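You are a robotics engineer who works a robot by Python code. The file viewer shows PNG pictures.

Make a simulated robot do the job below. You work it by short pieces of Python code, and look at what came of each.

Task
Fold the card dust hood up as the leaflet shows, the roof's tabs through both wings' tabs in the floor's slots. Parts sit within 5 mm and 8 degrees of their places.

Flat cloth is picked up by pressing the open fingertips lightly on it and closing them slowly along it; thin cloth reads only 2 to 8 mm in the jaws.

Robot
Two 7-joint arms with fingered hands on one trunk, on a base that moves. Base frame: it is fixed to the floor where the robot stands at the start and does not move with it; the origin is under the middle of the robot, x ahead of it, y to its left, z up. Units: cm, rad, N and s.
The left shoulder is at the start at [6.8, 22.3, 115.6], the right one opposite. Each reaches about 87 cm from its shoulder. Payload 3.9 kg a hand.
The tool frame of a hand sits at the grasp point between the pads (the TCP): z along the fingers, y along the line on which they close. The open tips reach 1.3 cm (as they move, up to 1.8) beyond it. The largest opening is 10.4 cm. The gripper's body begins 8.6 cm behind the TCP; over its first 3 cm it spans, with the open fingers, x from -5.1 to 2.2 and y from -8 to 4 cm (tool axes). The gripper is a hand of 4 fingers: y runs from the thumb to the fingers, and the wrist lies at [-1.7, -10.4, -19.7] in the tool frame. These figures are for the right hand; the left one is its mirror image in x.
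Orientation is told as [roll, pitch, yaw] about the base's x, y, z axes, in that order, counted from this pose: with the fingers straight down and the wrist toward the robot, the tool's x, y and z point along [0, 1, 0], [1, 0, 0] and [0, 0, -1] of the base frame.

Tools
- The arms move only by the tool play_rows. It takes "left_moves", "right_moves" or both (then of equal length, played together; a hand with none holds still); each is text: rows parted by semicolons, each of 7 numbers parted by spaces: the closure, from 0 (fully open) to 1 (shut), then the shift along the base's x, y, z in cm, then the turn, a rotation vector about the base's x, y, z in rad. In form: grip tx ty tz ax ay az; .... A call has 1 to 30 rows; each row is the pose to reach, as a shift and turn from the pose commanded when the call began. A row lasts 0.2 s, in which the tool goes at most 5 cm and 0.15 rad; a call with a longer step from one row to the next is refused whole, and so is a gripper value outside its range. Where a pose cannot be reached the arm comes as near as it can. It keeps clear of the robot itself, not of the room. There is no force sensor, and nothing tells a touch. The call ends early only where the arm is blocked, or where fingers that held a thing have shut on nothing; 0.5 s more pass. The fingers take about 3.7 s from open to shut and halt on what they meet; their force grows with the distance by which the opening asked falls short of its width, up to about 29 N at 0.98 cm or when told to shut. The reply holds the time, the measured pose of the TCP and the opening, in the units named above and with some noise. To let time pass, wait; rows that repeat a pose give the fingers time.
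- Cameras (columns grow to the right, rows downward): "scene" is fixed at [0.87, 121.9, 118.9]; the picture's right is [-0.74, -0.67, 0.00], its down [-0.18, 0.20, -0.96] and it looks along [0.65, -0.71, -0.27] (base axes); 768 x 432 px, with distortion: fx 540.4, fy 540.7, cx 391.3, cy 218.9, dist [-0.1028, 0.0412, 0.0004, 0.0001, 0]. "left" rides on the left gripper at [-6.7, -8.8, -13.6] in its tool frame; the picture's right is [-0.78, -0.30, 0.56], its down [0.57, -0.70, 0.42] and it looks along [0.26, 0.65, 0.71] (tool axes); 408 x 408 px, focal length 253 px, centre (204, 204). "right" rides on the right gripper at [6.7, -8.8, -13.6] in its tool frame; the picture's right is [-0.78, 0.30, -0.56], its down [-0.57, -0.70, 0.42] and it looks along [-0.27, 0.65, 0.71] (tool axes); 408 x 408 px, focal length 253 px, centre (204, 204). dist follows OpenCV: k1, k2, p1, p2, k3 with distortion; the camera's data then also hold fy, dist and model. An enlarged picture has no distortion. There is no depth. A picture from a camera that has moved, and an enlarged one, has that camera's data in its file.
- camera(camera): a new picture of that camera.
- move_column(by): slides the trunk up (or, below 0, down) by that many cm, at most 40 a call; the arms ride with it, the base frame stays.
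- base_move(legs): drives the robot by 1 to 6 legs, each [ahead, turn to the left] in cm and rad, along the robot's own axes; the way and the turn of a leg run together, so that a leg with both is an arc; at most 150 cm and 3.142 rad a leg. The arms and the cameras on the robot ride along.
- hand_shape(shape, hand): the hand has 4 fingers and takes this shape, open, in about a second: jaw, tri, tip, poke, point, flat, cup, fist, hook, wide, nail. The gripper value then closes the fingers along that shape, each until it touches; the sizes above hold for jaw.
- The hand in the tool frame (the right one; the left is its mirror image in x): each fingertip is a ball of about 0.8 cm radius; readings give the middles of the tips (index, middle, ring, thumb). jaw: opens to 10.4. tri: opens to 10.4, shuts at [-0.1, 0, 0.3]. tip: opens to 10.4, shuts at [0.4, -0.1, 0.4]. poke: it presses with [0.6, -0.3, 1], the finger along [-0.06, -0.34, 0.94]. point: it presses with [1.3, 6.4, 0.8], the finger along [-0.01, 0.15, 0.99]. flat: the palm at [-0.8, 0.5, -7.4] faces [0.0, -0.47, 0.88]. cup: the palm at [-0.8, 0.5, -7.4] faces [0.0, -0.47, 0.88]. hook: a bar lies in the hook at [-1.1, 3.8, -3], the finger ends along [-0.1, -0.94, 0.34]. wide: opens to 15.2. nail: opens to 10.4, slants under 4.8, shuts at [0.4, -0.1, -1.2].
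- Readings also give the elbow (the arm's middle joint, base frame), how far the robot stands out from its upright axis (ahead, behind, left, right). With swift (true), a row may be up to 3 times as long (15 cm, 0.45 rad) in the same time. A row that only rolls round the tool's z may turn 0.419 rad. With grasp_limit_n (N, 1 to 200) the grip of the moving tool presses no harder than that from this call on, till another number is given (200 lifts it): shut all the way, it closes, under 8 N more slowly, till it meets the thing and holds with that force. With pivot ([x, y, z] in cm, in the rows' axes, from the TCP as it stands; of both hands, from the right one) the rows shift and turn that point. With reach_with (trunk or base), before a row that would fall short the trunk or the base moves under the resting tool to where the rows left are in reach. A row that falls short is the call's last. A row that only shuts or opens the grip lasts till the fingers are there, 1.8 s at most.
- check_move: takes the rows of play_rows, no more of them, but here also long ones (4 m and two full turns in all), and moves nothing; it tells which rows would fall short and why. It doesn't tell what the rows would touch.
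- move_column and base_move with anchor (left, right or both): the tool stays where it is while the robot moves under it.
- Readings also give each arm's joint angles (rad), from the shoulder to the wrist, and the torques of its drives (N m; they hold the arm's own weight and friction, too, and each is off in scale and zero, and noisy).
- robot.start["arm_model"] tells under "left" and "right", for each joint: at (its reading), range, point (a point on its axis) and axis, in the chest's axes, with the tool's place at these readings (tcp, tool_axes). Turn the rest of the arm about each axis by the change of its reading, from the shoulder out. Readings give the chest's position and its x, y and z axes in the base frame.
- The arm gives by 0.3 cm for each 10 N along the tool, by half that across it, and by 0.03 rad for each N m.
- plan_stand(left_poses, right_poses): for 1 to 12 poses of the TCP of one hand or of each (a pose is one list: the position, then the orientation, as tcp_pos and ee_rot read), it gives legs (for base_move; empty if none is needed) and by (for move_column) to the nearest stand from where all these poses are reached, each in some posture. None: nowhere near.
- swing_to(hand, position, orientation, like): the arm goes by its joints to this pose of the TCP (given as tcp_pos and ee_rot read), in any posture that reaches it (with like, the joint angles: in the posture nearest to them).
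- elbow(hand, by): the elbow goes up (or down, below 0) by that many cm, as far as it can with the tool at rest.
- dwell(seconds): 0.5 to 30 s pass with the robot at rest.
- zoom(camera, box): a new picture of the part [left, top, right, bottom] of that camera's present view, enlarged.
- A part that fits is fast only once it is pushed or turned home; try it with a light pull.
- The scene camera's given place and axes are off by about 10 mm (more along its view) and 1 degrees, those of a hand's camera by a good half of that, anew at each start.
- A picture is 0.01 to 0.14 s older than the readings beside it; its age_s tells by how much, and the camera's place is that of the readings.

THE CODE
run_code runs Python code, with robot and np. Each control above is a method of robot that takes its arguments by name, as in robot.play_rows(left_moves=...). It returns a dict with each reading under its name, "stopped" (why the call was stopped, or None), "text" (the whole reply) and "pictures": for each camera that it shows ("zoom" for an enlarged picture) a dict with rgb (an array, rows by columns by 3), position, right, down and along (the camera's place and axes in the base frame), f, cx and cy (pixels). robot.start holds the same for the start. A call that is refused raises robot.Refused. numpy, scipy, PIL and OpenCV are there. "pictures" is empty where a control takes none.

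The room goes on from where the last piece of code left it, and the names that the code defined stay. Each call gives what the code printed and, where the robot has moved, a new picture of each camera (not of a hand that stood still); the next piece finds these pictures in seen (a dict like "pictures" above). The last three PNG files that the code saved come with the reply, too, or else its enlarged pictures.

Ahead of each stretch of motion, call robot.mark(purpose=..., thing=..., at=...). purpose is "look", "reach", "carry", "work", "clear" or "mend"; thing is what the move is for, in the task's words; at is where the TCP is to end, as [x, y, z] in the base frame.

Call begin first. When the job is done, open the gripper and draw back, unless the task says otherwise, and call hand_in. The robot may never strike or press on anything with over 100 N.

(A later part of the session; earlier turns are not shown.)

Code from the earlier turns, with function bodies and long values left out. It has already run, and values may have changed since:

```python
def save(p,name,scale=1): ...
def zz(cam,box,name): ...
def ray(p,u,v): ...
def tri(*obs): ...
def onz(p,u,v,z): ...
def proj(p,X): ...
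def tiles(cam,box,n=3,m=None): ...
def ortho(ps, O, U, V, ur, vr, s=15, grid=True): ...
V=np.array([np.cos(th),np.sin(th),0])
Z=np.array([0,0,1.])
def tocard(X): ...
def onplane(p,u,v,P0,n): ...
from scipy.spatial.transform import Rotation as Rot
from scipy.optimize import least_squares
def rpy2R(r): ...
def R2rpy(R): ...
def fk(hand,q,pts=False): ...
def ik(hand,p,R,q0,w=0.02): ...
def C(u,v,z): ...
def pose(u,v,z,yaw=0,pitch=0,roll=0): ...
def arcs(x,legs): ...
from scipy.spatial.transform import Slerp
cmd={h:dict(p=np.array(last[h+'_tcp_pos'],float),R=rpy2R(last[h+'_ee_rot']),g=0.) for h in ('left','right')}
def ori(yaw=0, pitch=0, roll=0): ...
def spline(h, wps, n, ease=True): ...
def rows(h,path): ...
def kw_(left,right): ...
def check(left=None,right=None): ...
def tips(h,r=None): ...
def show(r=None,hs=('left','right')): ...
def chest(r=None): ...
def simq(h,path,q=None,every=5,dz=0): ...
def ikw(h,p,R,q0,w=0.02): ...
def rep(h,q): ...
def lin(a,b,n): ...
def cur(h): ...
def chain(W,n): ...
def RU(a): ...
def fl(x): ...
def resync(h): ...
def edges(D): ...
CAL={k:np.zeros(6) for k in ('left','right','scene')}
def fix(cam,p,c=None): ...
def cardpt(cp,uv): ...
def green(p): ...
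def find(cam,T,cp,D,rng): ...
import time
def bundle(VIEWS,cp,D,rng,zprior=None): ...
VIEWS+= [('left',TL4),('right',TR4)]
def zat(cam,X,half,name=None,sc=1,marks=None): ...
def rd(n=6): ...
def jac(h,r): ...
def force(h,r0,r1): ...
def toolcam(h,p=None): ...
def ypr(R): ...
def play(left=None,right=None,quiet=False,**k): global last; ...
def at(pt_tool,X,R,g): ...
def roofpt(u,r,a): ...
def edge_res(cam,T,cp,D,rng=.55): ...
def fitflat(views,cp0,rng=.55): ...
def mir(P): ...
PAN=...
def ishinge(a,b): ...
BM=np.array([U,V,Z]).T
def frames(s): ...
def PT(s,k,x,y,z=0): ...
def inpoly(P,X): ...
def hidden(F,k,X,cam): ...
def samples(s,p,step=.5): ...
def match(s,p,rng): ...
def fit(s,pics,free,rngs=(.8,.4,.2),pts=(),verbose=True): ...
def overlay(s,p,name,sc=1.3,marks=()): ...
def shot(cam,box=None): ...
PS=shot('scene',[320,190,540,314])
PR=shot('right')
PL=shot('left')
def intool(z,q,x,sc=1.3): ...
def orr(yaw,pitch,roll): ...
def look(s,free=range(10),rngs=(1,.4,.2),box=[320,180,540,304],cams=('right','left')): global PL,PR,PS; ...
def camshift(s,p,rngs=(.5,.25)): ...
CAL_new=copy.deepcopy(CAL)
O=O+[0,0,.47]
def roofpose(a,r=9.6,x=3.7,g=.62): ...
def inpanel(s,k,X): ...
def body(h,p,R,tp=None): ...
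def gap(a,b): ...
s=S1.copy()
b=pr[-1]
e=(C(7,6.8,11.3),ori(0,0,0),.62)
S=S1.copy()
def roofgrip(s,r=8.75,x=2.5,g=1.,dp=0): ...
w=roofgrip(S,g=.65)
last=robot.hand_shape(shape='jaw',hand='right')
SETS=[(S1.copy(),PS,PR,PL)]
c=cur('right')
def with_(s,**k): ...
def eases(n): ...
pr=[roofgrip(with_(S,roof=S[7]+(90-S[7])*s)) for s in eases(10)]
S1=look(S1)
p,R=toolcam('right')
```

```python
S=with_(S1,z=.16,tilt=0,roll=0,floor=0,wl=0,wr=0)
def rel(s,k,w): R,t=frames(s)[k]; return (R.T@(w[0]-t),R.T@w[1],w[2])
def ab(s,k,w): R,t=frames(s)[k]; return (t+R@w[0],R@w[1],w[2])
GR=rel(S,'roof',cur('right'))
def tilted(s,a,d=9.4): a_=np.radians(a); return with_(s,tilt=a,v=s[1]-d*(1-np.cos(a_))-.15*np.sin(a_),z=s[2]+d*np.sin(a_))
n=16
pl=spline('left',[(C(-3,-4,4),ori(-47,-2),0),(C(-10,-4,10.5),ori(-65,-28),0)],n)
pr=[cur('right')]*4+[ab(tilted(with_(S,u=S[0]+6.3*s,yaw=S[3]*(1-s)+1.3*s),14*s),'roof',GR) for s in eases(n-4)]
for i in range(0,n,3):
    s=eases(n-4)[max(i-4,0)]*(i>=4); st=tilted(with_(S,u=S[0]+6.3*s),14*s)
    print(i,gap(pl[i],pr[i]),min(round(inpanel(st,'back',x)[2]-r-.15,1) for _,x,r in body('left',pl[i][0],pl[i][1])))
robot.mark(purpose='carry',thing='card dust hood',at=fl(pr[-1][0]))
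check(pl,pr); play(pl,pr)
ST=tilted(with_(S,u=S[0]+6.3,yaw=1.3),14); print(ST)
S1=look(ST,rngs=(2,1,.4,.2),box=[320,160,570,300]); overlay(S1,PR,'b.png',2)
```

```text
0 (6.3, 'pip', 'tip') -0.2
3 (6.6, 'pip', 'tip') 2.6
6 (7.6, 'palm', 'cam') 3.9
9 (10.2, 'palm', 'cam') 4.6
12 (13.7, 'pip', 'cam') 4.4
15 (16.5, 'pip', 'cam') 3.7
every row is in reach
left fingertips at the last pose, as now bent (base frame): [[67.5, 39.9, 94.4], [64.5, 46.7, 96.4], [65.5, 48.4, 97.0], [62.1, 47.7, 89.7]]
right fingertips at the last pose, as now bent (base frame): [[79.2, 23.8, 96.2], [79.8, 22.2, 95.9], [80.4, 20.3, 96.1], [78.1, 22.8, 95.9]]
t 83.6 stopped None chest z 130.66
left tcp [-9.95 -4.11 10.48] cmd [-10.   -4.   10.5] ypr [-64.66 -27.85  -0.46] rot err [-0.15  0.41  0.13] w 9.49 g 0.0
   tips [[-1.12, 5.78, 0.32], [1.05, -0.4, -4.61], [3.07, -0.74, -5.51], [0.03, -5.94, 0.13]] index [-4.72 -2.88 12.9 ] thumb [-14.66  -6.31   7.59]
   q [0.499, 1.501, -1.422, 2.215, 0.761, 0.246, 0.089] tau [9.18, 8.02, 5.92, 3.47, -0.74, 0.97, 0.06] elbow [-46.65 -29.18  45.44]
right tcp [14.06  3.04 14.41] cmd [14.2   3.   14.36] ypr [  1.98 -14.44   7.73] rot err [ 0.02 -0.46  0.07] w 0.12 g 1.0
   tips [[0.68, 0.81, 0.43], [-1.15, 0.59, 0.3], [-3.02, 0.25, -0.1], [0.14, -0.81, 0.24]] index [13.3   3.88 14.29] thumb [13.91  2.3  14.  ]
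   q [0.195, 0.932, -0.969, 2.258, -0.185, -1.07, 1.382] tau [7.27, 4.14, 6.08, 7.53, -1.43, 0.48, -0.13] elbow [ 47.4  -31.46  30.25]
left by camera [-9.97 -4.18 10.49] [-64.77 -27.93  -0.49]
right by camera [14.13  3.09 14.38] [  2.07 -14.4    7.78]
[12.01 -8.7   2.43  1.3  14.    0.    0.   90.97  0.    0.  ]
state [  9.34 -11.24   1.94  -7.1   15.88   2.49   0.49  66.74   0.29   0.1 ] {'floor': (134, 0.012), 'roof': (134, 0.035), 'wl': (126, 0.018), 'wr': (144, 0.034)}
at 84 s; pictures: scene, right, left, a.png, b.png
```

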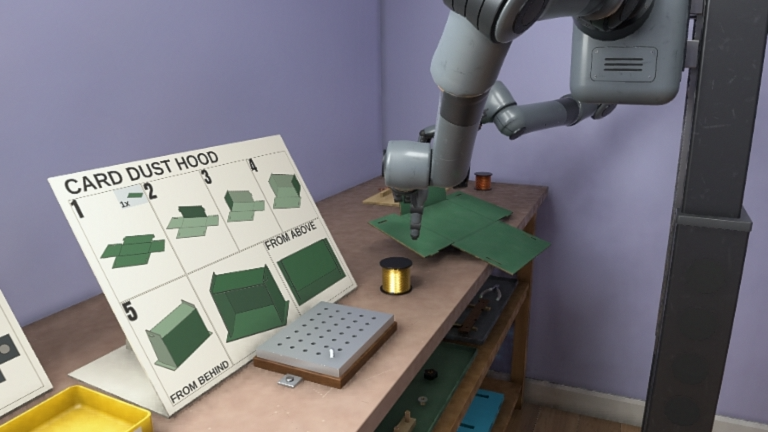

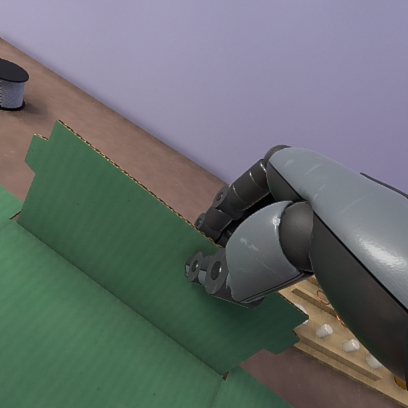

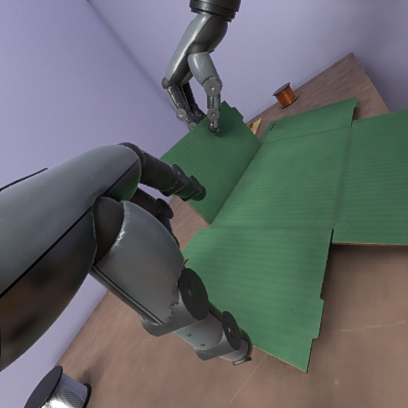

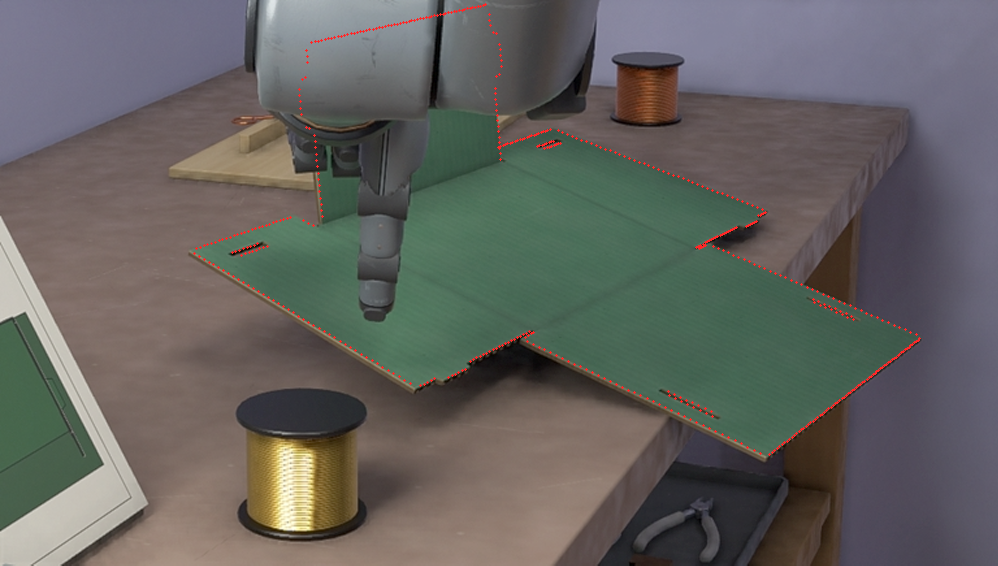

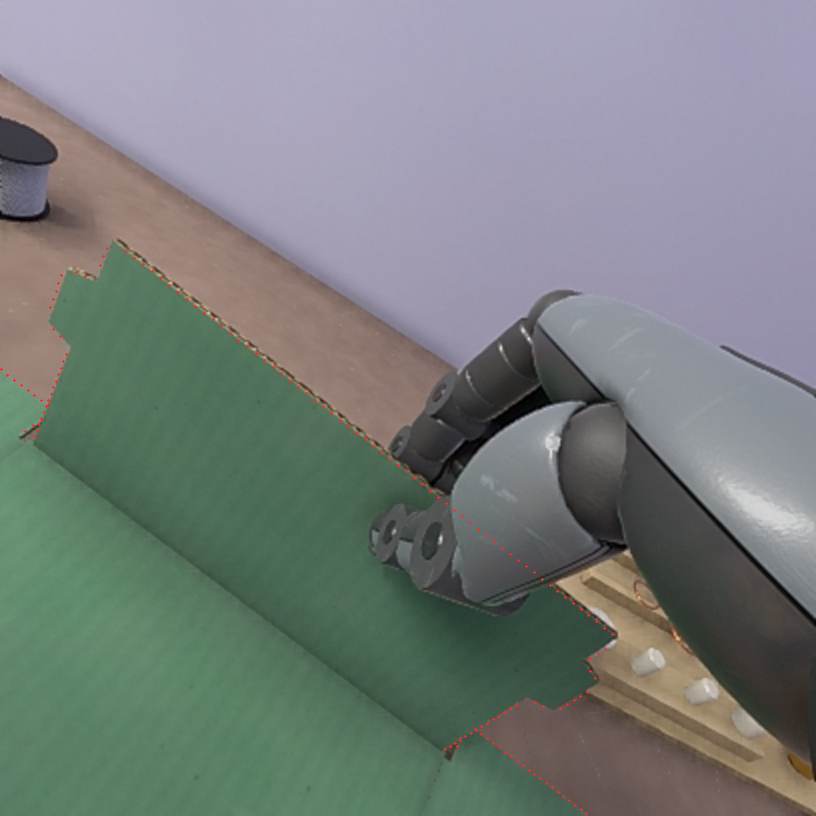

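```python
SETS.append((S1.copy(),PS,PR,PL))
def jawtips(h,g):
    m=1 if h=='right' else -1; a=np.array([[1.2,5.9,.3],[-1.1,6,.4],[-3.5,6,0],[0,-6,.1]]); b=np.array([[.7,.7,.4],[-1.1,.7,.4],[-3,.7,0],[0,-.8,.3]])
    return (a+(b-a)*g)*[m,1,1]
def body(h,p,R,g=None):
    m=np.array([1 if h=='right' else -1,1,1]); g=cmd[h]['g'] if g is None else g; tp=jawtips(h,g)
    B=[('wrist',(-1.7,-10.4,-19.7),5.5),('flange',(-1.7,-7.1,-15.3),4.5),('flange2',(-1.7,-5.8,-13.6),4.0),('cam',(6.7,-8.8,-13.6),1.8),('cam2',(7.1,-9.8,-14.7),2.2),('tb',(.5,-2,-8.8),1.8),('tb2',(.3,-4.2+1.5*g,-5.2),1.6)]
    B+=[('palm',(x,y,z),1.5) for x in (-3.5,-1.2,1) for y,z in ((-2,-11),(1,-9.6),(3.8,-8.3))]
    B+=[('pip',(x,6-2.8*g,-3.8),1.1) for x in (1.1,-1.1,-3.4)]
    return [(n,p+R@(np.array(c)*m),r) for n,c,r in B]+[('tip',p+R@t,.85) for t in tp]
def gap(a,b):
    return min((round(float(np.linalg.norm(x-y)-r-s),1),n,m) for n,x,r in body('left',*a) for m,y,s in body('right',*b))
def boxd(x,lo,hi): return np.linalg.norm(np.maximum(0,np.maximum(np.array(lo)-x,x-np.array(hi))))
def obst(h,w):
    out=[]
    for n,X,r in body(h,*w):
        x=tocard(X); e=np.array([0,.5,.866]); nn=np.array([0,-.866,.5])
        d={'leaflet':boxd(np.array([x[0],x@e,x@nn]),[-70,0,-.5],[-25.8,31,0]),'table':boxd(x,[-100,-17.8,-3],[100,40,0]),'peg':boxd(x,[-58,-14,0],[-37,1,4.5]),'jig':boxd(x,[29.5,11,0],[58,29,6])}
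        for k,c in (('spool',(-23.3,-6.5)),('spool2',(-19.3,24))): d[k]=np.hypot(max(0,np.hypot(x[0]-c[0],x[1]-c[1])-2.9),max(0,x[2]-5.2))
        out+=[(round(float(v-r),1),n,k) for k,v in d.items() if not(k=='table' and n=='tip')]
    return min(out)
def wingR(s,k,phi=0,psi=0):
    Rp,t=frames(s)[k]; m=1 if k=='wl' else -1
    R=np.array([[0,m,0],[0,0,1],[m,0,0.]]).T
    return Rp@Rot.from_rotvec([0,m*np.radians(phi),0]).as_matrix()@Rot.from_rotvec([0,0,m*np.radians(psi)]).as_matrix()@R
robot.mark(purpose='reach',thing='left wing',at=fl(PT(S1,'wl',-19,7.5,0)))
last=robot.hand_shape(shape='jaw',hand='left'); cmd['left']['g']=0
S1=look(S1,box=[320,160,570,300])
Rw=wingR(with_(S1,tilt=4),'wl',48,8); print(ypr(Rw))
TB=lambda g: jawtips('left',g)[3]
w1=at(TB(.3),PT(S1,'wl',-25.2,7.3,0),Rw,.3); w2=at(TB(.45),PT(S1,'wl',-23.6,7.5,-2.2),Rw,.45); w3=at(TB(.5),PT(S1,'wl',-21.8,7.5,-2.5),Rw,.5)
print('thumb now',inpanel(S1,'wl',tips('left')[3]))
pl=spline('left',[w1,w2,w3],14)
for w in pl[::2]+pl[-1:]: print(obst('left',w),inpanel(S1,'wl',w[0]+w[1]@TB(w[2])),min(inpanel(S1,'wl',w[0]+w[1]@t)[2] for t in jawtips('left',w[2])[:3]).round(1))
check(pl); simq('left',pl)
```

```text
state [  9.36 -11.26   1.93  -7.05  15.87   2.46   0.51  66.71   0.26   0.12] {'floor': (135, 0.012), 'roof': (134, 0.031), 'wl': (128, 0.016), 'wr': (146, 0.035)}
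[-100.49  -39.16   13.16]
thumb now [-24.66   3.13   3.83]
(5.0, 'tip', 'spool') [-25.08   3.45   3.68] 7.4
(4.6, 'tip', 'spool') [-25.67   4.14   3.26] 7.4
(4.5, 'tip', 'spool') [-25.97   5.03   2.59] 7.3
(5.0, 'tip', 'spool') [-25.86   6.     1.66] 6.8
(4.6, 'tb2', 'spool') [-25.45   6.91   0.56] 6.0
(2.6, 'wrist', 'leaflet') [-24.54   7.41  -1.09] 3.9
(1.5, 'cam2', 'spool') [-22.81   7.52  -2.45] 1.9
(1.2, 'cam2', 'spool') [-21.8   7.5  -2.5] 1.7
every row is in reach
left fingertips at the last pose, as now bent (base frame): [[67.7, 38.7, 90.2], [69.9, 39.1, 90.6], [72.1, 39.9, 91.3], [67.9, 48.3, 83.0]]
left 4 [ 0.72  1.44 -1.69  1.96  0.41  0.61  0.32] err 0.00 elbow [-45.63 -25.94  45.79] wrist [-30.72  -6.7   20.68]
left 9 [ 0.81  1.23 -1.78  1.59  0.22  0.98  0.33] err 0.00 elbow [-42.93 -21.61  42.39] wrist [-32.01  -0.94  16.52]
left 13 [ 0.79  1.11 -1.78  1.5   0.25  0.96  0.3 ] err 0.00 elbow [-41.08 -20.25  39.59] wrist [-29.46  -0.33  13.4 ]
at 86 s; pictures: scene, a.png
```

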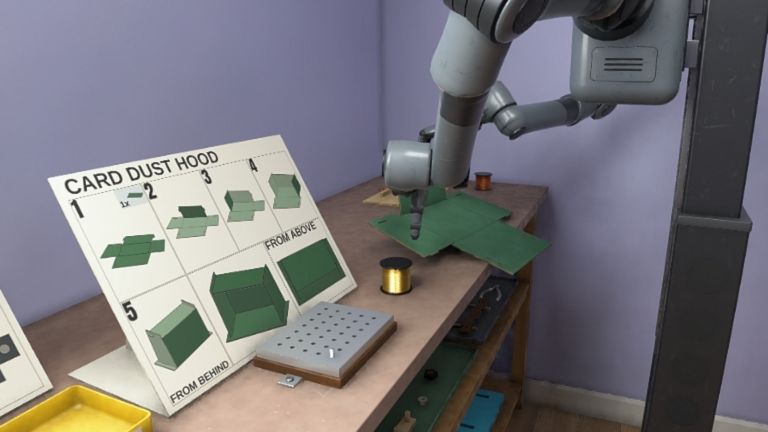

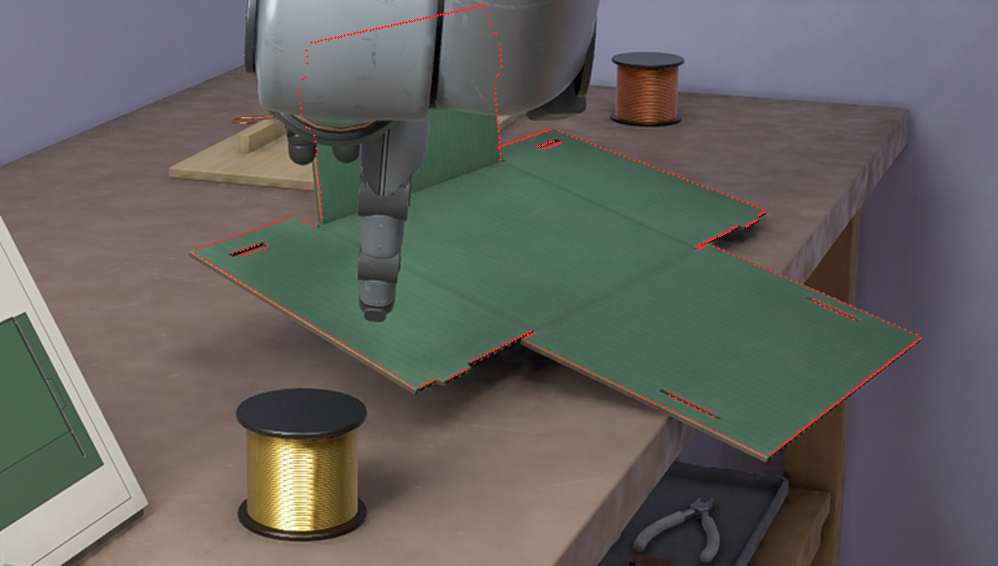

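```python
Rw=ori(-80,-41,-4)
w1=at(TB(.3),PT(S1,'wl',-25.0,7.0,0),Rw,.3); w2=at(TB(.4),PT(S1,'wl',-23.6,7.3,-2.0),Rw,.4); w3=at(TB(.45),PT(S1,'wl',-21.8,7.5,-2.4),Rw,.45)
pl=spline('left',[w1,w2,w3],13)
print([obst('left',w) for w in pl[::2]]); assert min(obst('left',w) for w in pl)[0]>2
check(pl); play(pl)
S1=look(S1,box=[320,160,570,300]); overlay(S1,PL,'b.png',2)
p,R=toolcam('left'); print([inpanel(S1,'wl',p+R@t) for t in np.array(last['left_fingertips'])])
p,R=toolcam('right'); print([inpanel(S1,'roof',p+R@t) for t in np.array(last['right_fingertips'])],inpanel(S1,'roof',cmd['right']['p']))
```

```text
[(5.1, 'tip', 'spool'), (4.7, 'tip', 'spool'), (4.8, 'tip', 'spool'), (5.0, 'tb2', 'spool'), (3.3, 'flange', 'leaflet'), (2.0, 'flange', 'leaflet'), (1.8, 'wrist', 'leaflet')]
Traceback (most recent call last):
  File "code51", line 5, in <module>
    print([obst('left',w) for w in pl[::2]]); assert min(obst('left',w) for w in pl)[0]>2
                                                     ^^^^^^^^^^^^^^^^^^^^^^^^^^^^^^^^^^^^
AssertionError
at 86 s; pictures: none, as the robot has not moved
```

```python
Rw=ori(-72,-40,-4)
w1=at(TB(.3),PT(S1,'wl',-25.0,7.0,0),Rw,.3); w2=at(TB(.4),PT(S1,'wl',-23.6,7.3,-2.0),Rw,.4); w3=at(TB(.45),PT(S1,'wl',-21.8,7.5,-2.4),Rw,.45)
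pl=spline('left',[w1,w2,w3],13)
print([obst('left',w) for w in pl[::2]]); assert min(obst('left',w) for w in pl)[0]>2
check(pl); play(pl)
S1=look(S1,box=[320,160,570,300]); overlay(S1,PL,'b.png',2)
p,R=toolcam('left'); print([inpanel(S1,'wl',p+R@t) for t in np.array(last['left_fingertips'])])
p,R=toolcam('right'); print([inpanel(S1,'roof',p+R@t) for t in np.array(last['right_fingertips'])],inpanel(S1,'roof',cmd['right']['p']))
```

```text
[(5.1, 'tip', 'spool'), (4.9, 'tip', 'spool'), (5.1, 'tip', 'spool'), (4.8, 'tb2', 'spool'), (4.3, 'flange', 'leaflet'), (3.1, 'flange', 'spool'), (2.7, 'flange', 'spool')]
every row is in reach
left fingertips at the last pose, as now bent (base frame): [[71.2, 39.5, 90.8], [73.2, 40.6, 90.7], [75.1, 42.1, 90.8], [67.0, 47.8, 83.3]]
t 90.7 stopped None chest z 130.66
left tcp [-8.8   0.08  5.17] cmd [-8.76  0.06  5.16] ypr [-71.99 -39.76  -4.53] rot err [-0.03  0.47 -0.33] w 5.78 g 0.45
   tips [[-0.9, 3.64, 0.35], [1.14, 3.64, 0.39], [3.31, 3.63, -0.05], [0.0, -3.71, 0.36]] index [-5.68  0.12  7.28] thumb [-11.29  -0.75   2.52]
   q [0.705, 1.173, -1.698, 1.653, 0.489, 0.756, 0.389] tau [11.16, 8.69, 6.02, 2.49, -0.27, 0.98, 0.02] elbow [-42.35 -22.33  39.65]
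right tcp [14.06  3.04 14.38] cmd [14.2   3.   14.36] ypr [  2.03 -14.32   7.73] rot err [-0.01 -0.35  0.13] w 0.2 g 1.0
   tips [[0.76, 0.74, 0.37], [-1.09, 0.36, 0.4], [-3.02, 0.25, -0.1], [-0.04, -0.88, 0.15]] index [13.23  3.79 14.31] thumb [14.11  2.22 14.01]
   q [0.195, 0.932, -0.969, 2.257, -0.185, -1.068, 1.381] tau [7.53, 3.19, 6.21, 7.59, -1.3, 0.44, -0.14] elbow [ 47.4  -31.46  30.25]
left by camera [-8.78  0.1   5.37] [-72.09 -39.78  -4.37]
right by camera [14.12  3.09 14.35] [  2.09 -14.36   7.79]
state [  9.76 -11.36   1.89  -6.09  15.98   2.17   0.49  66.88  -1.42  -0.  ] {'floor': (130, 0.009), 'roof': (152, 0.067), 'wl': (68, 0.02), 'wr': (143, 0.023)}
[array([-16.71,  10.79,   2.22]), array([-17.43,  12.57,   1.54]), array([-18.51,  14.48,   1.19]), array([-22.11,   8.02,  -2.02])]
[array([ 1.42, 22.78, -0.96]), array([ 3.28, 22.48, -0.96]), array([ 5.26, 22.77, -1.04]), array([ 2.47, 22.34,  0.46])] [ 2.41 22.8  -0.21]
at 91 s; pictures: scene, left, a.png, b.png
```

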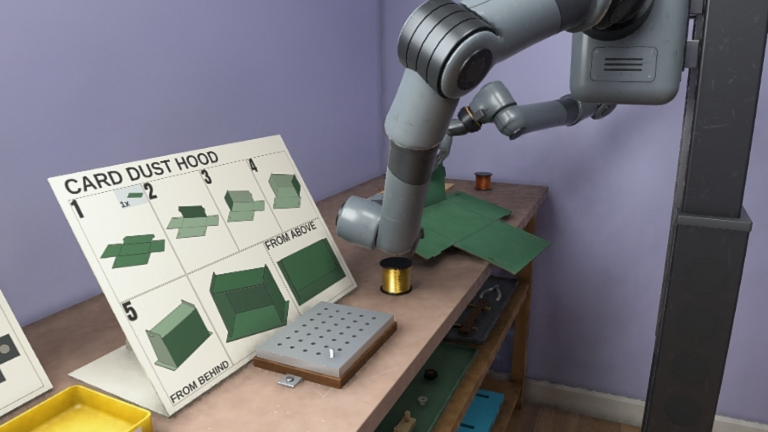

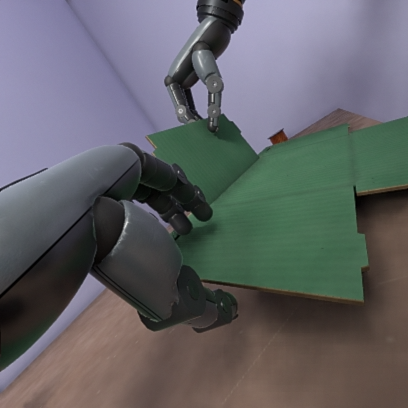

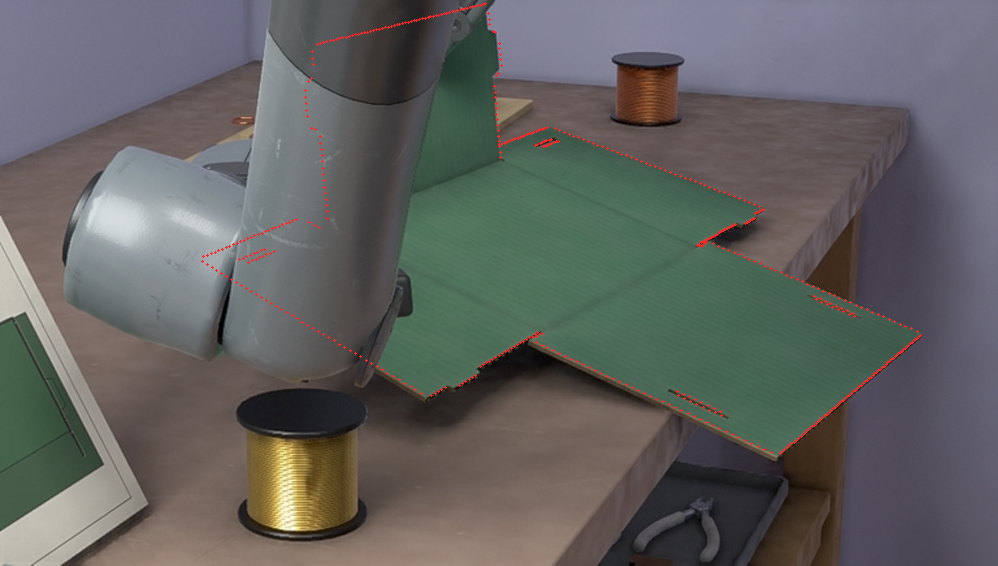

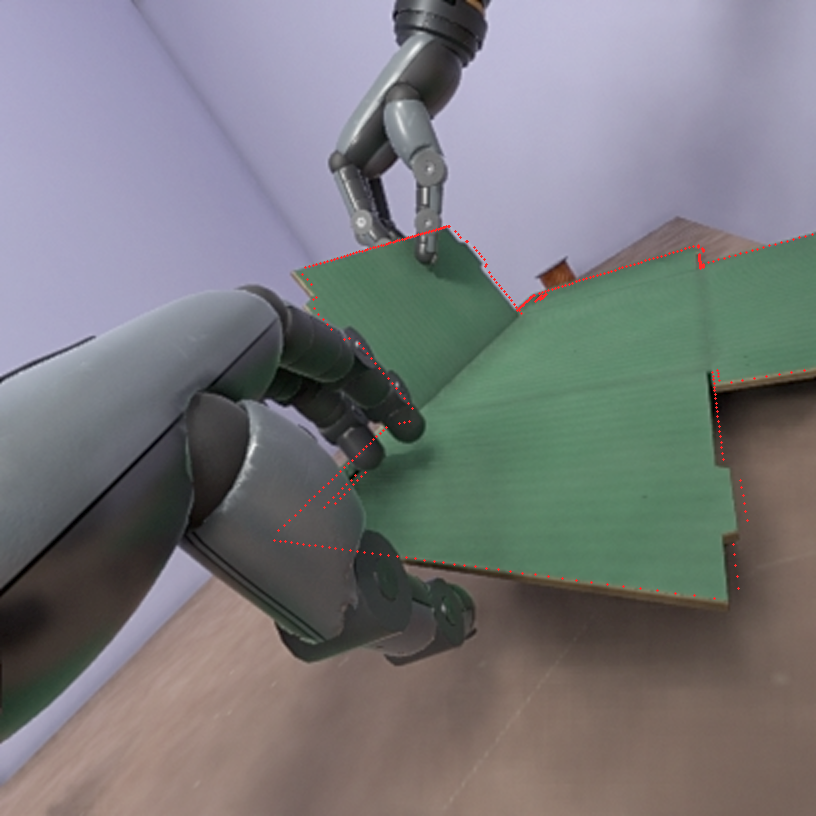

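```python
SETS.append((S1.copy(),PS,PR,PL))
def unfix(cam,p,c):
    M2=np.array([p['right'],p['down'],p['along']]).T; M=M2@Rot.from_rotvec(c[3:]).as_matrix().T
    q=dict(p); q.update(position=p['position']-M@c[:3],right=M[:,0],down=M[:,1],along=M[:,2]); return q
RAW=[dict(s=s,free=list(range(10)),v=[(c,[unfix(c,p,CAL[c])]) for c,p in (('scene',a),('right',b),('left',d))]) for s,a,b,d in SETS]
RAW.append(dict(s=np.array([-.02,.33,.16,.54,0,0,0,0,0,0]),free=[0,1,2,3],v=[(c,T[1:]) for c,T in VIEWS]))
def bundle2(rng):
    names=list(CAL); G=[]; nv=0; off=18
    for st in RAW:
        st['o']=off; off+=len(st['free'])
    for st in RAW:
        for c,T in st['v']:
            ob=[]
            for p in T:
                pf=fix(c,p); ob+=[(k,l,(q-[p['cx'],p['cy']])/p['f'],n,p['f']/sc) for k,l,q,n,sc in match(st['s'],pf,rng)]
            if len(ob)<5: continue
            ob=ob[::max(1,len(ob)//120)]
            G.append((st,c,T[0],np.array([list(PAN).index(o[0]) for o in ob]))+tuple(np.array([o[j] for o in ob]) for j in (1,2,3,4))+(off,)); off+=6
    def f(x,info=False):
        res=[]; Fs={}
        for st,c,p,K,L,Q,N,dep,o in G:
            if id(st) not in Fs:
                s=st['s'].copy(); s[st['free']]=x[st['o']:st['o']+len(st['free'])]; F=frames(s); Fs[id(st)]=(np.array([F[k][0] for k in PAN]),np.array([F[k][1] for k in PAN]))
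            Rs,ts=Fs[id(st)]; X=np.einsum('nij,nj->ni',Rs[K],L)+ts[K]; j=names.index(c)
            pf=fix(c,p,x[6*j:6*j+6]+x[o:o+6]*(c!='scene')); Y=(X-pf['position'])@np.array([pf['right'],pf['down'],pf['along']]).T
            e=((Y[:,:2]/Y[:,2:]-Q)*N).sum(1)*dep
            if info: print(c,len(e),'%.3f'%np.median(abs(e)),x[o:o+3],np.degrees(x[o+3:o+6]))
            e=e/.04; res.append(.6*np.sign(e)*np.sqrt(np.log1p(e*e))); res.append(x[o:o+6]/([.05]*3+[.0015]*3))
        sg=np.r_[[.4]*3,[.007]*3,[.4]*3,[.007]*3,[.8,.8,1.5],[.012]*3]
        return np.concatenate(res+[x[:18]/sg])
    x0=np.zeros(off); x0[:18]=np.concatenate([CAL[k] for k in names])
    for st in RAW: x0[st['o']:st['o']+len(st['free'])]=st['s'][st['free']]
    o=least_squares(f,x0,x_scale='jac',max_nfev=15)
    for j,k in enumerate(names): CAL[k]=o.x[6*j:6*j+6]
    for st in RAW: st['s'][st['free']]=o.x[st['o']:st['o']+len(st['free'])]
    return lambda: f(o.x,True)
t0=time.time(); bundle2(.6); inf=bundle2(.3); inf(); print(time.time()-t0)
for st in RAW: print(st['s'])
for k in CAL: print(k,CAL[k][:3],np.degrees(CAL[k][3:]),'was',CAL_new[k][:3],np.degrees(CAL_new[k][3:]))
```

```text
scene 146 0.009 [-0. -0. -0.] [ 0. -0.  0.]
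right 100 0.010 [-0.02  0.04  0.02] [ 0.02 -0.04 -0.05]
left 131 0.015 [ 0.01 -0.    0.01] [-0.03  0.04 -0.04]
scene 140 0.009 [-0.  0.  0.] [-0. -0. -0.]
right 95 0.013 [ 0.02 -0.04  0.  ] [ 0.06 -0.01  0.02]
left 126 0.015 [ 0.03 -0.04 -0.  ] [-0.   -0.01  0.08]
scene 138 0.008 [-0. -0.  0.] [0. 0. 0.]
right 86 0.009 [ 0.04 -0.04 -0.02] [0.01 0.01 0.01]
left 182 0.022 [-0.02  0.02  0.01] [ 0.02 -0.05  0.01]
scene 227 0.008 [0. 0. 0.] [0. 0. 0.]
right 86 0.009 [ 0.03 -0.03 -0.05] [0.03 0.02 0.02]
left 185 0.025 [ 0.07  0.07 -0.03] [ 0.05  0.12 -0.03]
left 164 0.010 [-0.04 -0.05 -0.  ] [ 0.01 -0.02  0.04]
left 112 0.006 [ 0.01 -0.02 -0.01] [ 0.    0.02 -0.04]
left 113 0.006 [0.01 0.   0.02] [-0.04 -0.    0.03]
left 195 0.007 [-0.04  0.05 -0.01] [ 0.01 -0.09 -0.03]
right 176 0.007 [ 0.02 -0.01  0.  ] [ 0.02  0.02 -0.01]
right 166 0.007 [-0.01  0.05 -0.06] [-0.1   0.02  0.  ]
right 99 0.005 [-0.02  0.04  0.06] [-0.07  0.02 -0.02]
scene 125 0.007 [-0.  0.  0.] [-0.  0. -0.]
left 109 0.005 [-0.03 -0.03  0.01] [ 0.01 -0.02 -0.04]
right 92 0.004 [-0.05 -0.02  0.03] [ 0.03 -0.05  0.02]
8.795021295547485
[ 5.8  -8.06  0.25 -0.99 -0.05  0.05  0.3  49.56 -0.19  0.05]
[ 5.74 -8.19  0.25 -1.4  -0.12  0.06  0.19 90.44 -0.02  0.12]
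[  9.36 -11.05   2.03  -6.97  16.     2.46   0.51  65.51   0.11   0.  ]
[  9.68 -11.19   2.01  -5.96  16.     2.17   0.44  65.72  -1.48  -0.08]
[-0.07  0.52  0.25  0.66  0.    0.    0.    0.    0.    0.  ]
left [-0.26  0.06 -0.72] [ 0.5  -0.42 -0.49] was [-0.14  0.1  -0.73] [ 0.53 -0.4  -0.4 ]
right [ 0.29 -0.37 -0.73] [ 0.23 -0.1  -0.32] was [ 0.13 -0.14 -0.73] [ 0.17  0.05 -0.22]
scene [-0.   -0.35 -0.61] [0.03 0.19 0.69] was [-0.07 -0.31 -0.69] [0.   0.3  0.73]
at 91 s; pictures: none, as the robot has not moved
```

```python
O=O+[0,0,.09]
for st in RAW: st['s'][2]-=.09
S1=look(RAW[3]['s'],box=[320,160,570,300])
def blend(a,b,s): return Slerp([0,1],Rot.from_matrix([a,b]))(float(np.clip(s,0,1))).as_matrix()
gr=inpanel(S1,'roof',cmd['right']['p']); tb0=inpanel(S1,'wl',cmd['left']['p']+cmd['left']['R']@TB(.45)); print(gr,tb0)
SB=np.array([11,-10.3,.05,-3.5,0,0,0,72,45,0]); tb1=np.array([-21.0,7.8,-1.1])
pl=[];pr=[]
for s in eases(13):
    st=S1+(SB-S1)*s; st[8]=S1[8]+(45-S1[8])*s
    pr.append((PT(st,'roof',*gr),blend(cmd['right']['R'],ori(4,-8,8),s),1.))
    pl.append(at(TB(.45+.1*s),PT(st,'wl',*(tb0+(tb1-tb0)*s)),blend(cmd['left']['R'],ori(-78,-28,-2),s),.45+.1*s))
for a,b in list(zip(pl,pr))[::2]: print(obst('left',a),gap(a,b),tocard(a[0]))
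robot.mark(purpose='work',thing='left wing',at=fl(pl[-1][0]))
assert min(obst('left',w) for w in pl)[0]>2
check(pl,pr); play(pl,pr)
S1=look(SB,rngs=(2,1,.4,.2),box=[320,160,570,300]); overlay(S1,PL,'b.png',2); overlay(S1,PR,'c.png',2)
def grips(s,kl='wl',kr='roof'):
    for h,k in (('left',kl),('right',kr)):
        p,R=toolcam(h); Rp=frames(s)[k][0]; print(h,[inpanel(s,k,p+R@t) for t in np.array(last[h+'_fingertips'])],'cmd tcp',inpanel(s,k,cmd[h]['p']),'y axis',Rp.T@R[:,1])
grips(S1)
```

```text
state [  9.69 -11.19   1.91  -5.95  15.94   2.14   0.43  66.01  -1.12   0.05] {'floor': (132, 0.01), 'roof': (150, 0.036), 'wl': (71, 0.037), 'wr': (145, 0.032)}
[ 2.55 22.69  0.1 ] [-22.02   7.81  -2.19]
(2.9, 'flange', 'spool') (18.9, 'tip', 'tip') [-8.75 -0.06  5.22]
(3.7, 'flange', 'spool') (18.7, 'tip', 'tip') [-8.61 -0.4   5.73]
(5.0, 'flange', 'spool') (18.2, 'tip', 'tip') [-8.2  -0.74  6.4 ]
(6.1, 'flange', 'leaflet') (16.9, 'pip', 'cam') [-7.43 -0.95  7.07]
(6.6, 'wrist', 'leaflet') (15.2, 'pip', 'cam') [-6.43 -0.99  7.59]
(6.8, 'wrist', 'leaflet') (13.7, 'pip', 'cam') [-5.43 -0.9   7.89]
(7.0, 'wrist', 'leaflet') (12.7, 'pip', 'cam') [-4.72 -0.8   8.  ]
every row is in reach
left fingertips at the last pose, as now bent (base frame): [[70.6, 36.5, 91.5], [72.5, 37.4, 91.5], [74.4, 38.5, 91.7], [68.4, 42.7, 88.1]]
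right fingertips at the last pose, as now bent (base frame): [[82.4, 24.4, 90.2], [82.8, 22.7, 89.9], [83.3, 20.8, 90.1], [81.2, 23.2, 90.1]]
t 93.8 stopped None chest z 130.67
left tcp [-4.64 -0.91  8.16] cmd [-4.72 -0.8   8.  ] ypr [-77.84 -28.02  -2.35] rot err [-0.16  0.26  0.  ] w 4.82 g 0.55
   tips [[-1.0, 3.1, 0.4], [1.05, 3.16, 0.36], [3.17, 3.1, 0.0], [-0.04, -3.48, 0.3]] index [-1.59 -1.29  9.3 ] thumb [-7.5  -1.58  6.26]
   q [0.909, 1.225, -1.789, 1.878, 0.386, 0.438, 0.524] tau [12.51, 6.12, 7.19, 2.42, -0.26, 1.24, 0.04] elbow [-42.36 -20.07  43.51]
right tcp [14.46  6.16  8.44] cmd [14.56  6.1   8.34] ypr [ 4.21 -8.48  7.56] rot err [-0.24 -0.6   0.15] w 0.23 g 1.0
   tips [[0.75, 0.68, 0.32], [-1.12, 0.45, 0.38], [-3.07, 0.43, -0.08], [-0.04, -0.88, 0.15]] index [13.62  6.8   8.32] thumb [14.54  5.32  8.16]
   q [0.29, 0.876, -1.009, 2.04, -0.035, -0.949, 1.323] tau [7.8, 3.79, 5.02, 5.48, -0.64, 0.05, -0.17] elbow [ 46.38 -29.24  29.78]
left by camera [-4.58 -0.9   8.21] [-77.96 -28.16  -2.43]
right by camera [14.39  6.12  8.46] [ 4.18 -8.53  7.6 ]
state [ 11.43 -10.37   0.21  -1.59  -0.07   0.51   0.63  72.45  41.19   1.29] {'floor': (137, 0.013), 'roof': (115, 0.026), 'wl': (75, 0.038), 'wr': (137, 0.027)}
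left [array([-18.68,   8.71,   5.3 ]), array([-18.98,  10.72,   5.02]), array([-19.63,  12.75,   4.72]), array([-21.05,   8.27,  -0.9 ])] cmd tcp [-20.17   9.1    2.15] y axis [0.33 0.21 0.92]
right [array([ 1.57, 22.75, -0.56]), array([ 3.43, 22.45, -0.66]), array([ 5.42, 22.69, -0.74]), array([ 2.53, 22.16,  0.78])] cmd tcp [ 2.6  22.56  0.04] y axis [-0.1   0.44 -0.89]
at 94 s; pictures: scene, right, left, a.png, b.png, c.png
```

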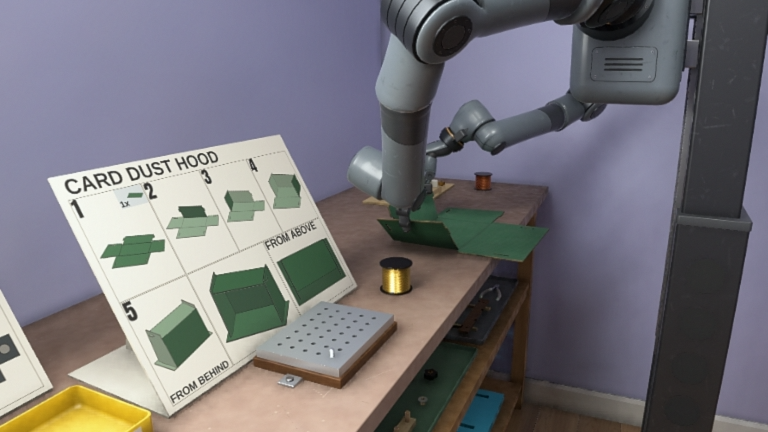

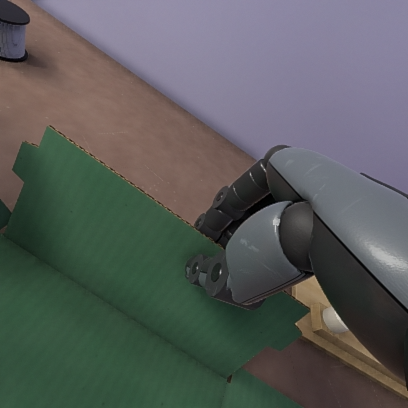

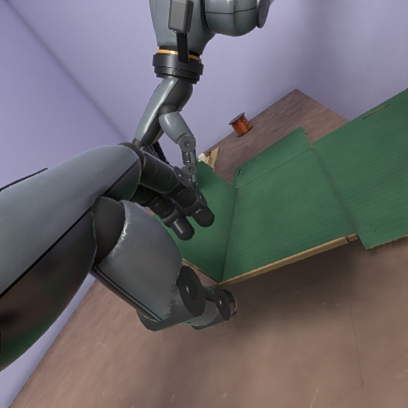

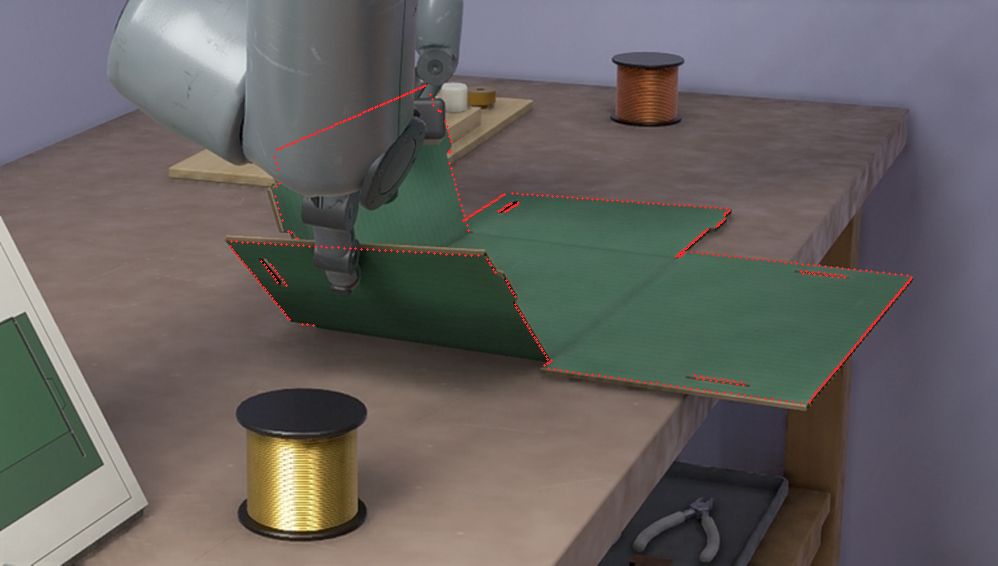

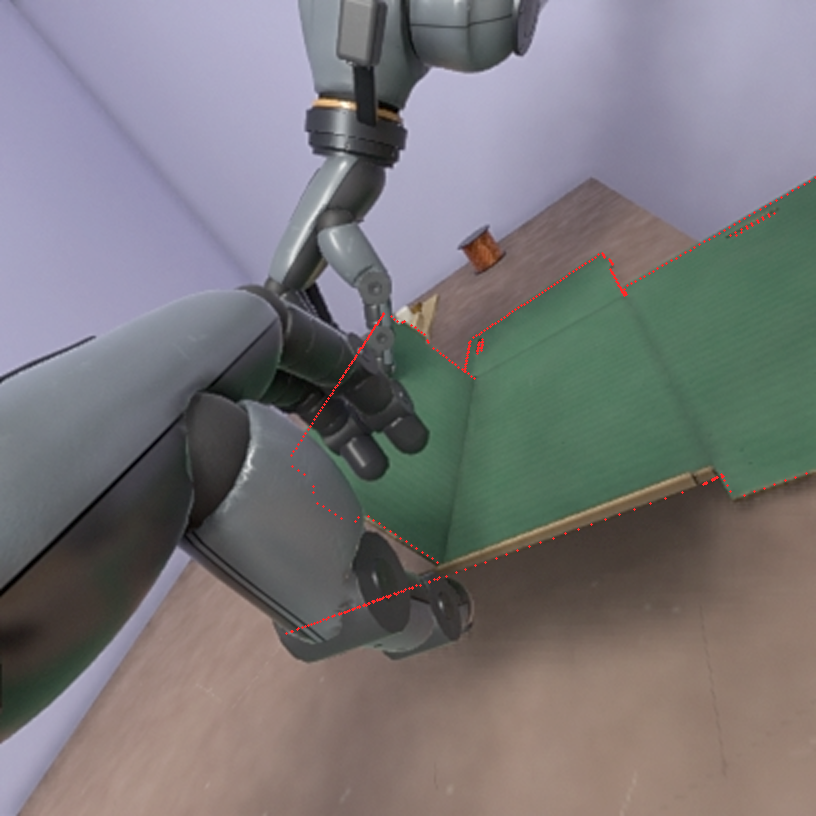

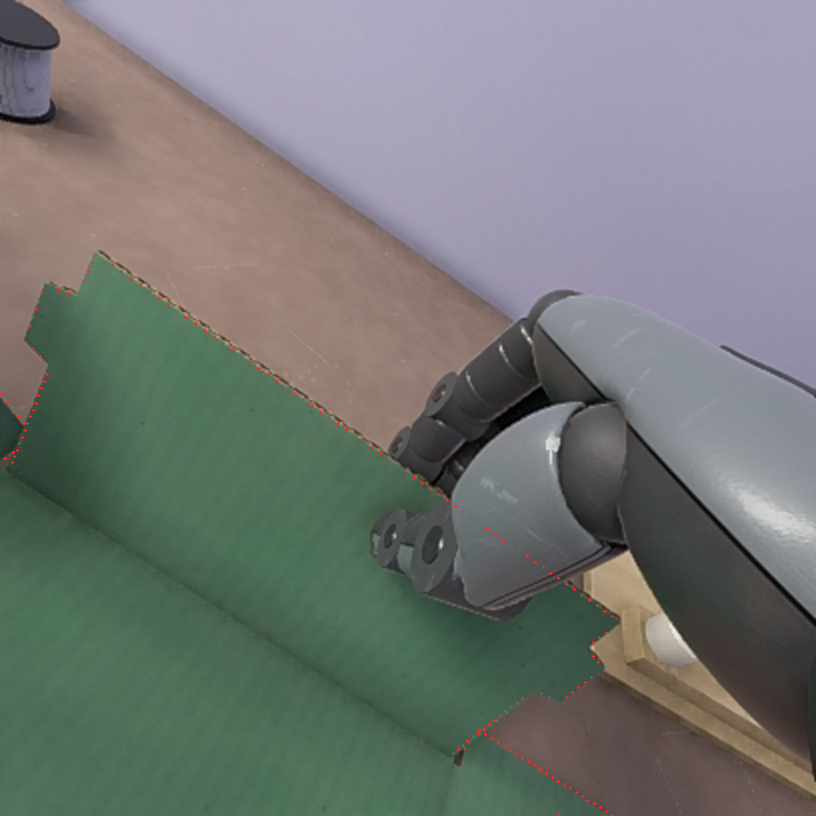

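```python
S=with_(S1,z=.16,tilt=0,roll=0,floor=0,wr=0)
tb0=inpanel(S1,'wl',cmd['left']['p']+cmd['left']['R']@TB(.55)); tb1=np.array([-20.4,8.2,-.9])
Rf=wingR(with_(S,wl=70),'wl',0,-20); print(ypr(Rf),(Rf@[0,0,-10])@BM)
pl=[]
for s in eases(12):
    st=with_(S,wl=41.5+28.5*min(1,s*1.15)); g=.55+.3*s
    Rw=blend(blend(cmd['left']['R'],ori(-88,-18,0),s),Rf,s**2)
    pl.append(at(TB(g),PT(st,'wl',*(tb0+(tb1-tb0)*s)),Rw,g))
for a in pl[1::2]: print(obst('left',a),gap(a,cur('right')),tocard(a[0]))
robot.mark(purpose='work',thing='left wing',at=fl(pl[-1][0]))
assert min(obst('left',w) for w in pl)[0]>2
c=cur('right'); pr=[(c[0]-.12*Z,c[1],1.)]*len(pl)
check(pl,pr); play(pl,pr)
S1=look(with_(S,wl=70),box=[320,160,570,300]); overlay(S1,PL,'b.png',2); overlay(S1,PR,'c.png',2); grips(S1)
```

```text
[-91.59 -20.   -20.  ] [-3.12  3.51  8.83]
(7.1, 'wrist', 'leaflet') (12.4, 'pip', 'cam') [-4.42 -0.93  8.15]
(7.1, 'wrist', 'leaflet') (11.7, 'pip', 'cam') [-3.85 -1.14  8.59]
(6.7, 'wrist', 'leaflet') (10.8, 'palm', 'cam') [-3.13 -1.36  9.03]
(5.9, 'wrist', 'leaflet') (9.9, 'palm', 'cam') [-2.38 -1.55  9.39]
(5.1, 'wrist', 'leaflet') (9.5, 'palm', 'cam') [-1.85 -1.67  9.58]
(4.2, 'wrist', 'leaflet') (9.8, 'palm', 'cam') [-2.   -1.7   9.46]
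every row is in reach
left fingertips at the last pose, as now bent (base frame): [[69.5, 33.9, 92.6], [71.5, 34.1, 92.0], [73.5, 34.6, 91.6], [68.9, 40.1, 90.1]]
right fingertips at the last pose, as now bent (base frame): [[82.4, 24.4, 90.2], [82.9, 22.7, 89.8], [83.4, 20.8, 90.0], [81.2, 23.2, 90.0]]
t 96.7 stopped None chest z 130.67
left tcp [-1.98 -1.74  9.51] cmd [-2.   -1.7   9.46] ypr [-91.7  -20.05 -20.34] rot err [-0.13  0.3  -0.22] w 1.34 g 0.85
   tips [[-0.76, 1.5, 0.35], [1.09, 1.65, 0.45], [3.05, 1.56, 0.01], [0.08, -1.99, 0.42]] index [-0.57 -2.61  9.96] thumb [-3.7  -1.75  8.43]
   q [1.374, 0.906, -2.213, 1.55, 0.194, 0.852, 1.054] tau [17.5, 5.45, 6.42, -0.02, 0.36, 0.78, 0.0] elbow [-33.74 -10.91  47.88]
right tcp [14.49  6.09  8.39] cmd [14.56  6.1   8.22] ypr [ 4.21 -8.42  7.45] rot err [-0.36 -0.59  0.13] w 0.21 g 1.0
   tips [[0.75, 0.68, 0.32], [-1.12, 0.45, 0.38], [-3.07, 0.43, -0.08], [-0.04, -0.88, 0.15]] index [13.66  6.73  8.27] thumb [14.57  5.24  8.11]
   q [0.29, 0.876, -1.011, 2.039, -0.035, -0.951, 1.323] tau [8.35, 4.18, 5.28, 6.04, -0.8, 0.34, -0.16] elbow [ 46.38 -29.24  29.78]
left by camera [-1.99 -1.78  9.5 ] [-91.81 -20.02 -20.36]
right by camera [14.38  6.08  8.36] [ 4.21 -8.47  7.4 ]
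state [ 11.69 -10.48   0.05  -0.91   0.26   0.33   0.55  72.06  65.84   1.51] {'floor': (204, 0.027), 'roof': (85, 0.027), 'wl': (98, 0.02), 'wr': (94, 0.037)}
left [array([-20.54,   7.66,   2.68]), array([-19.78,   9.35,   2.81]), array([-19.5 ,  11.34,   2.72]), array([-20.41,   8.47,  -0.81])] cmd tcp [-20.66   8.6    1.18] y axis [ 0.07 -0.01  1.  ]
right [array([ 1.54, 22.74, -0.61]), array([ 3.39, 22.43, -0.69]), array([ 5.38, 22.67, -0.75]), array([ 2.48, 22.14,  0.75])] cmd tcp [ 2.55 22.54 -0.03] y axis [-0.09  0.44 -0.89]
at 97 s; pictures: scene, left, a.png, b.png, c.png
```

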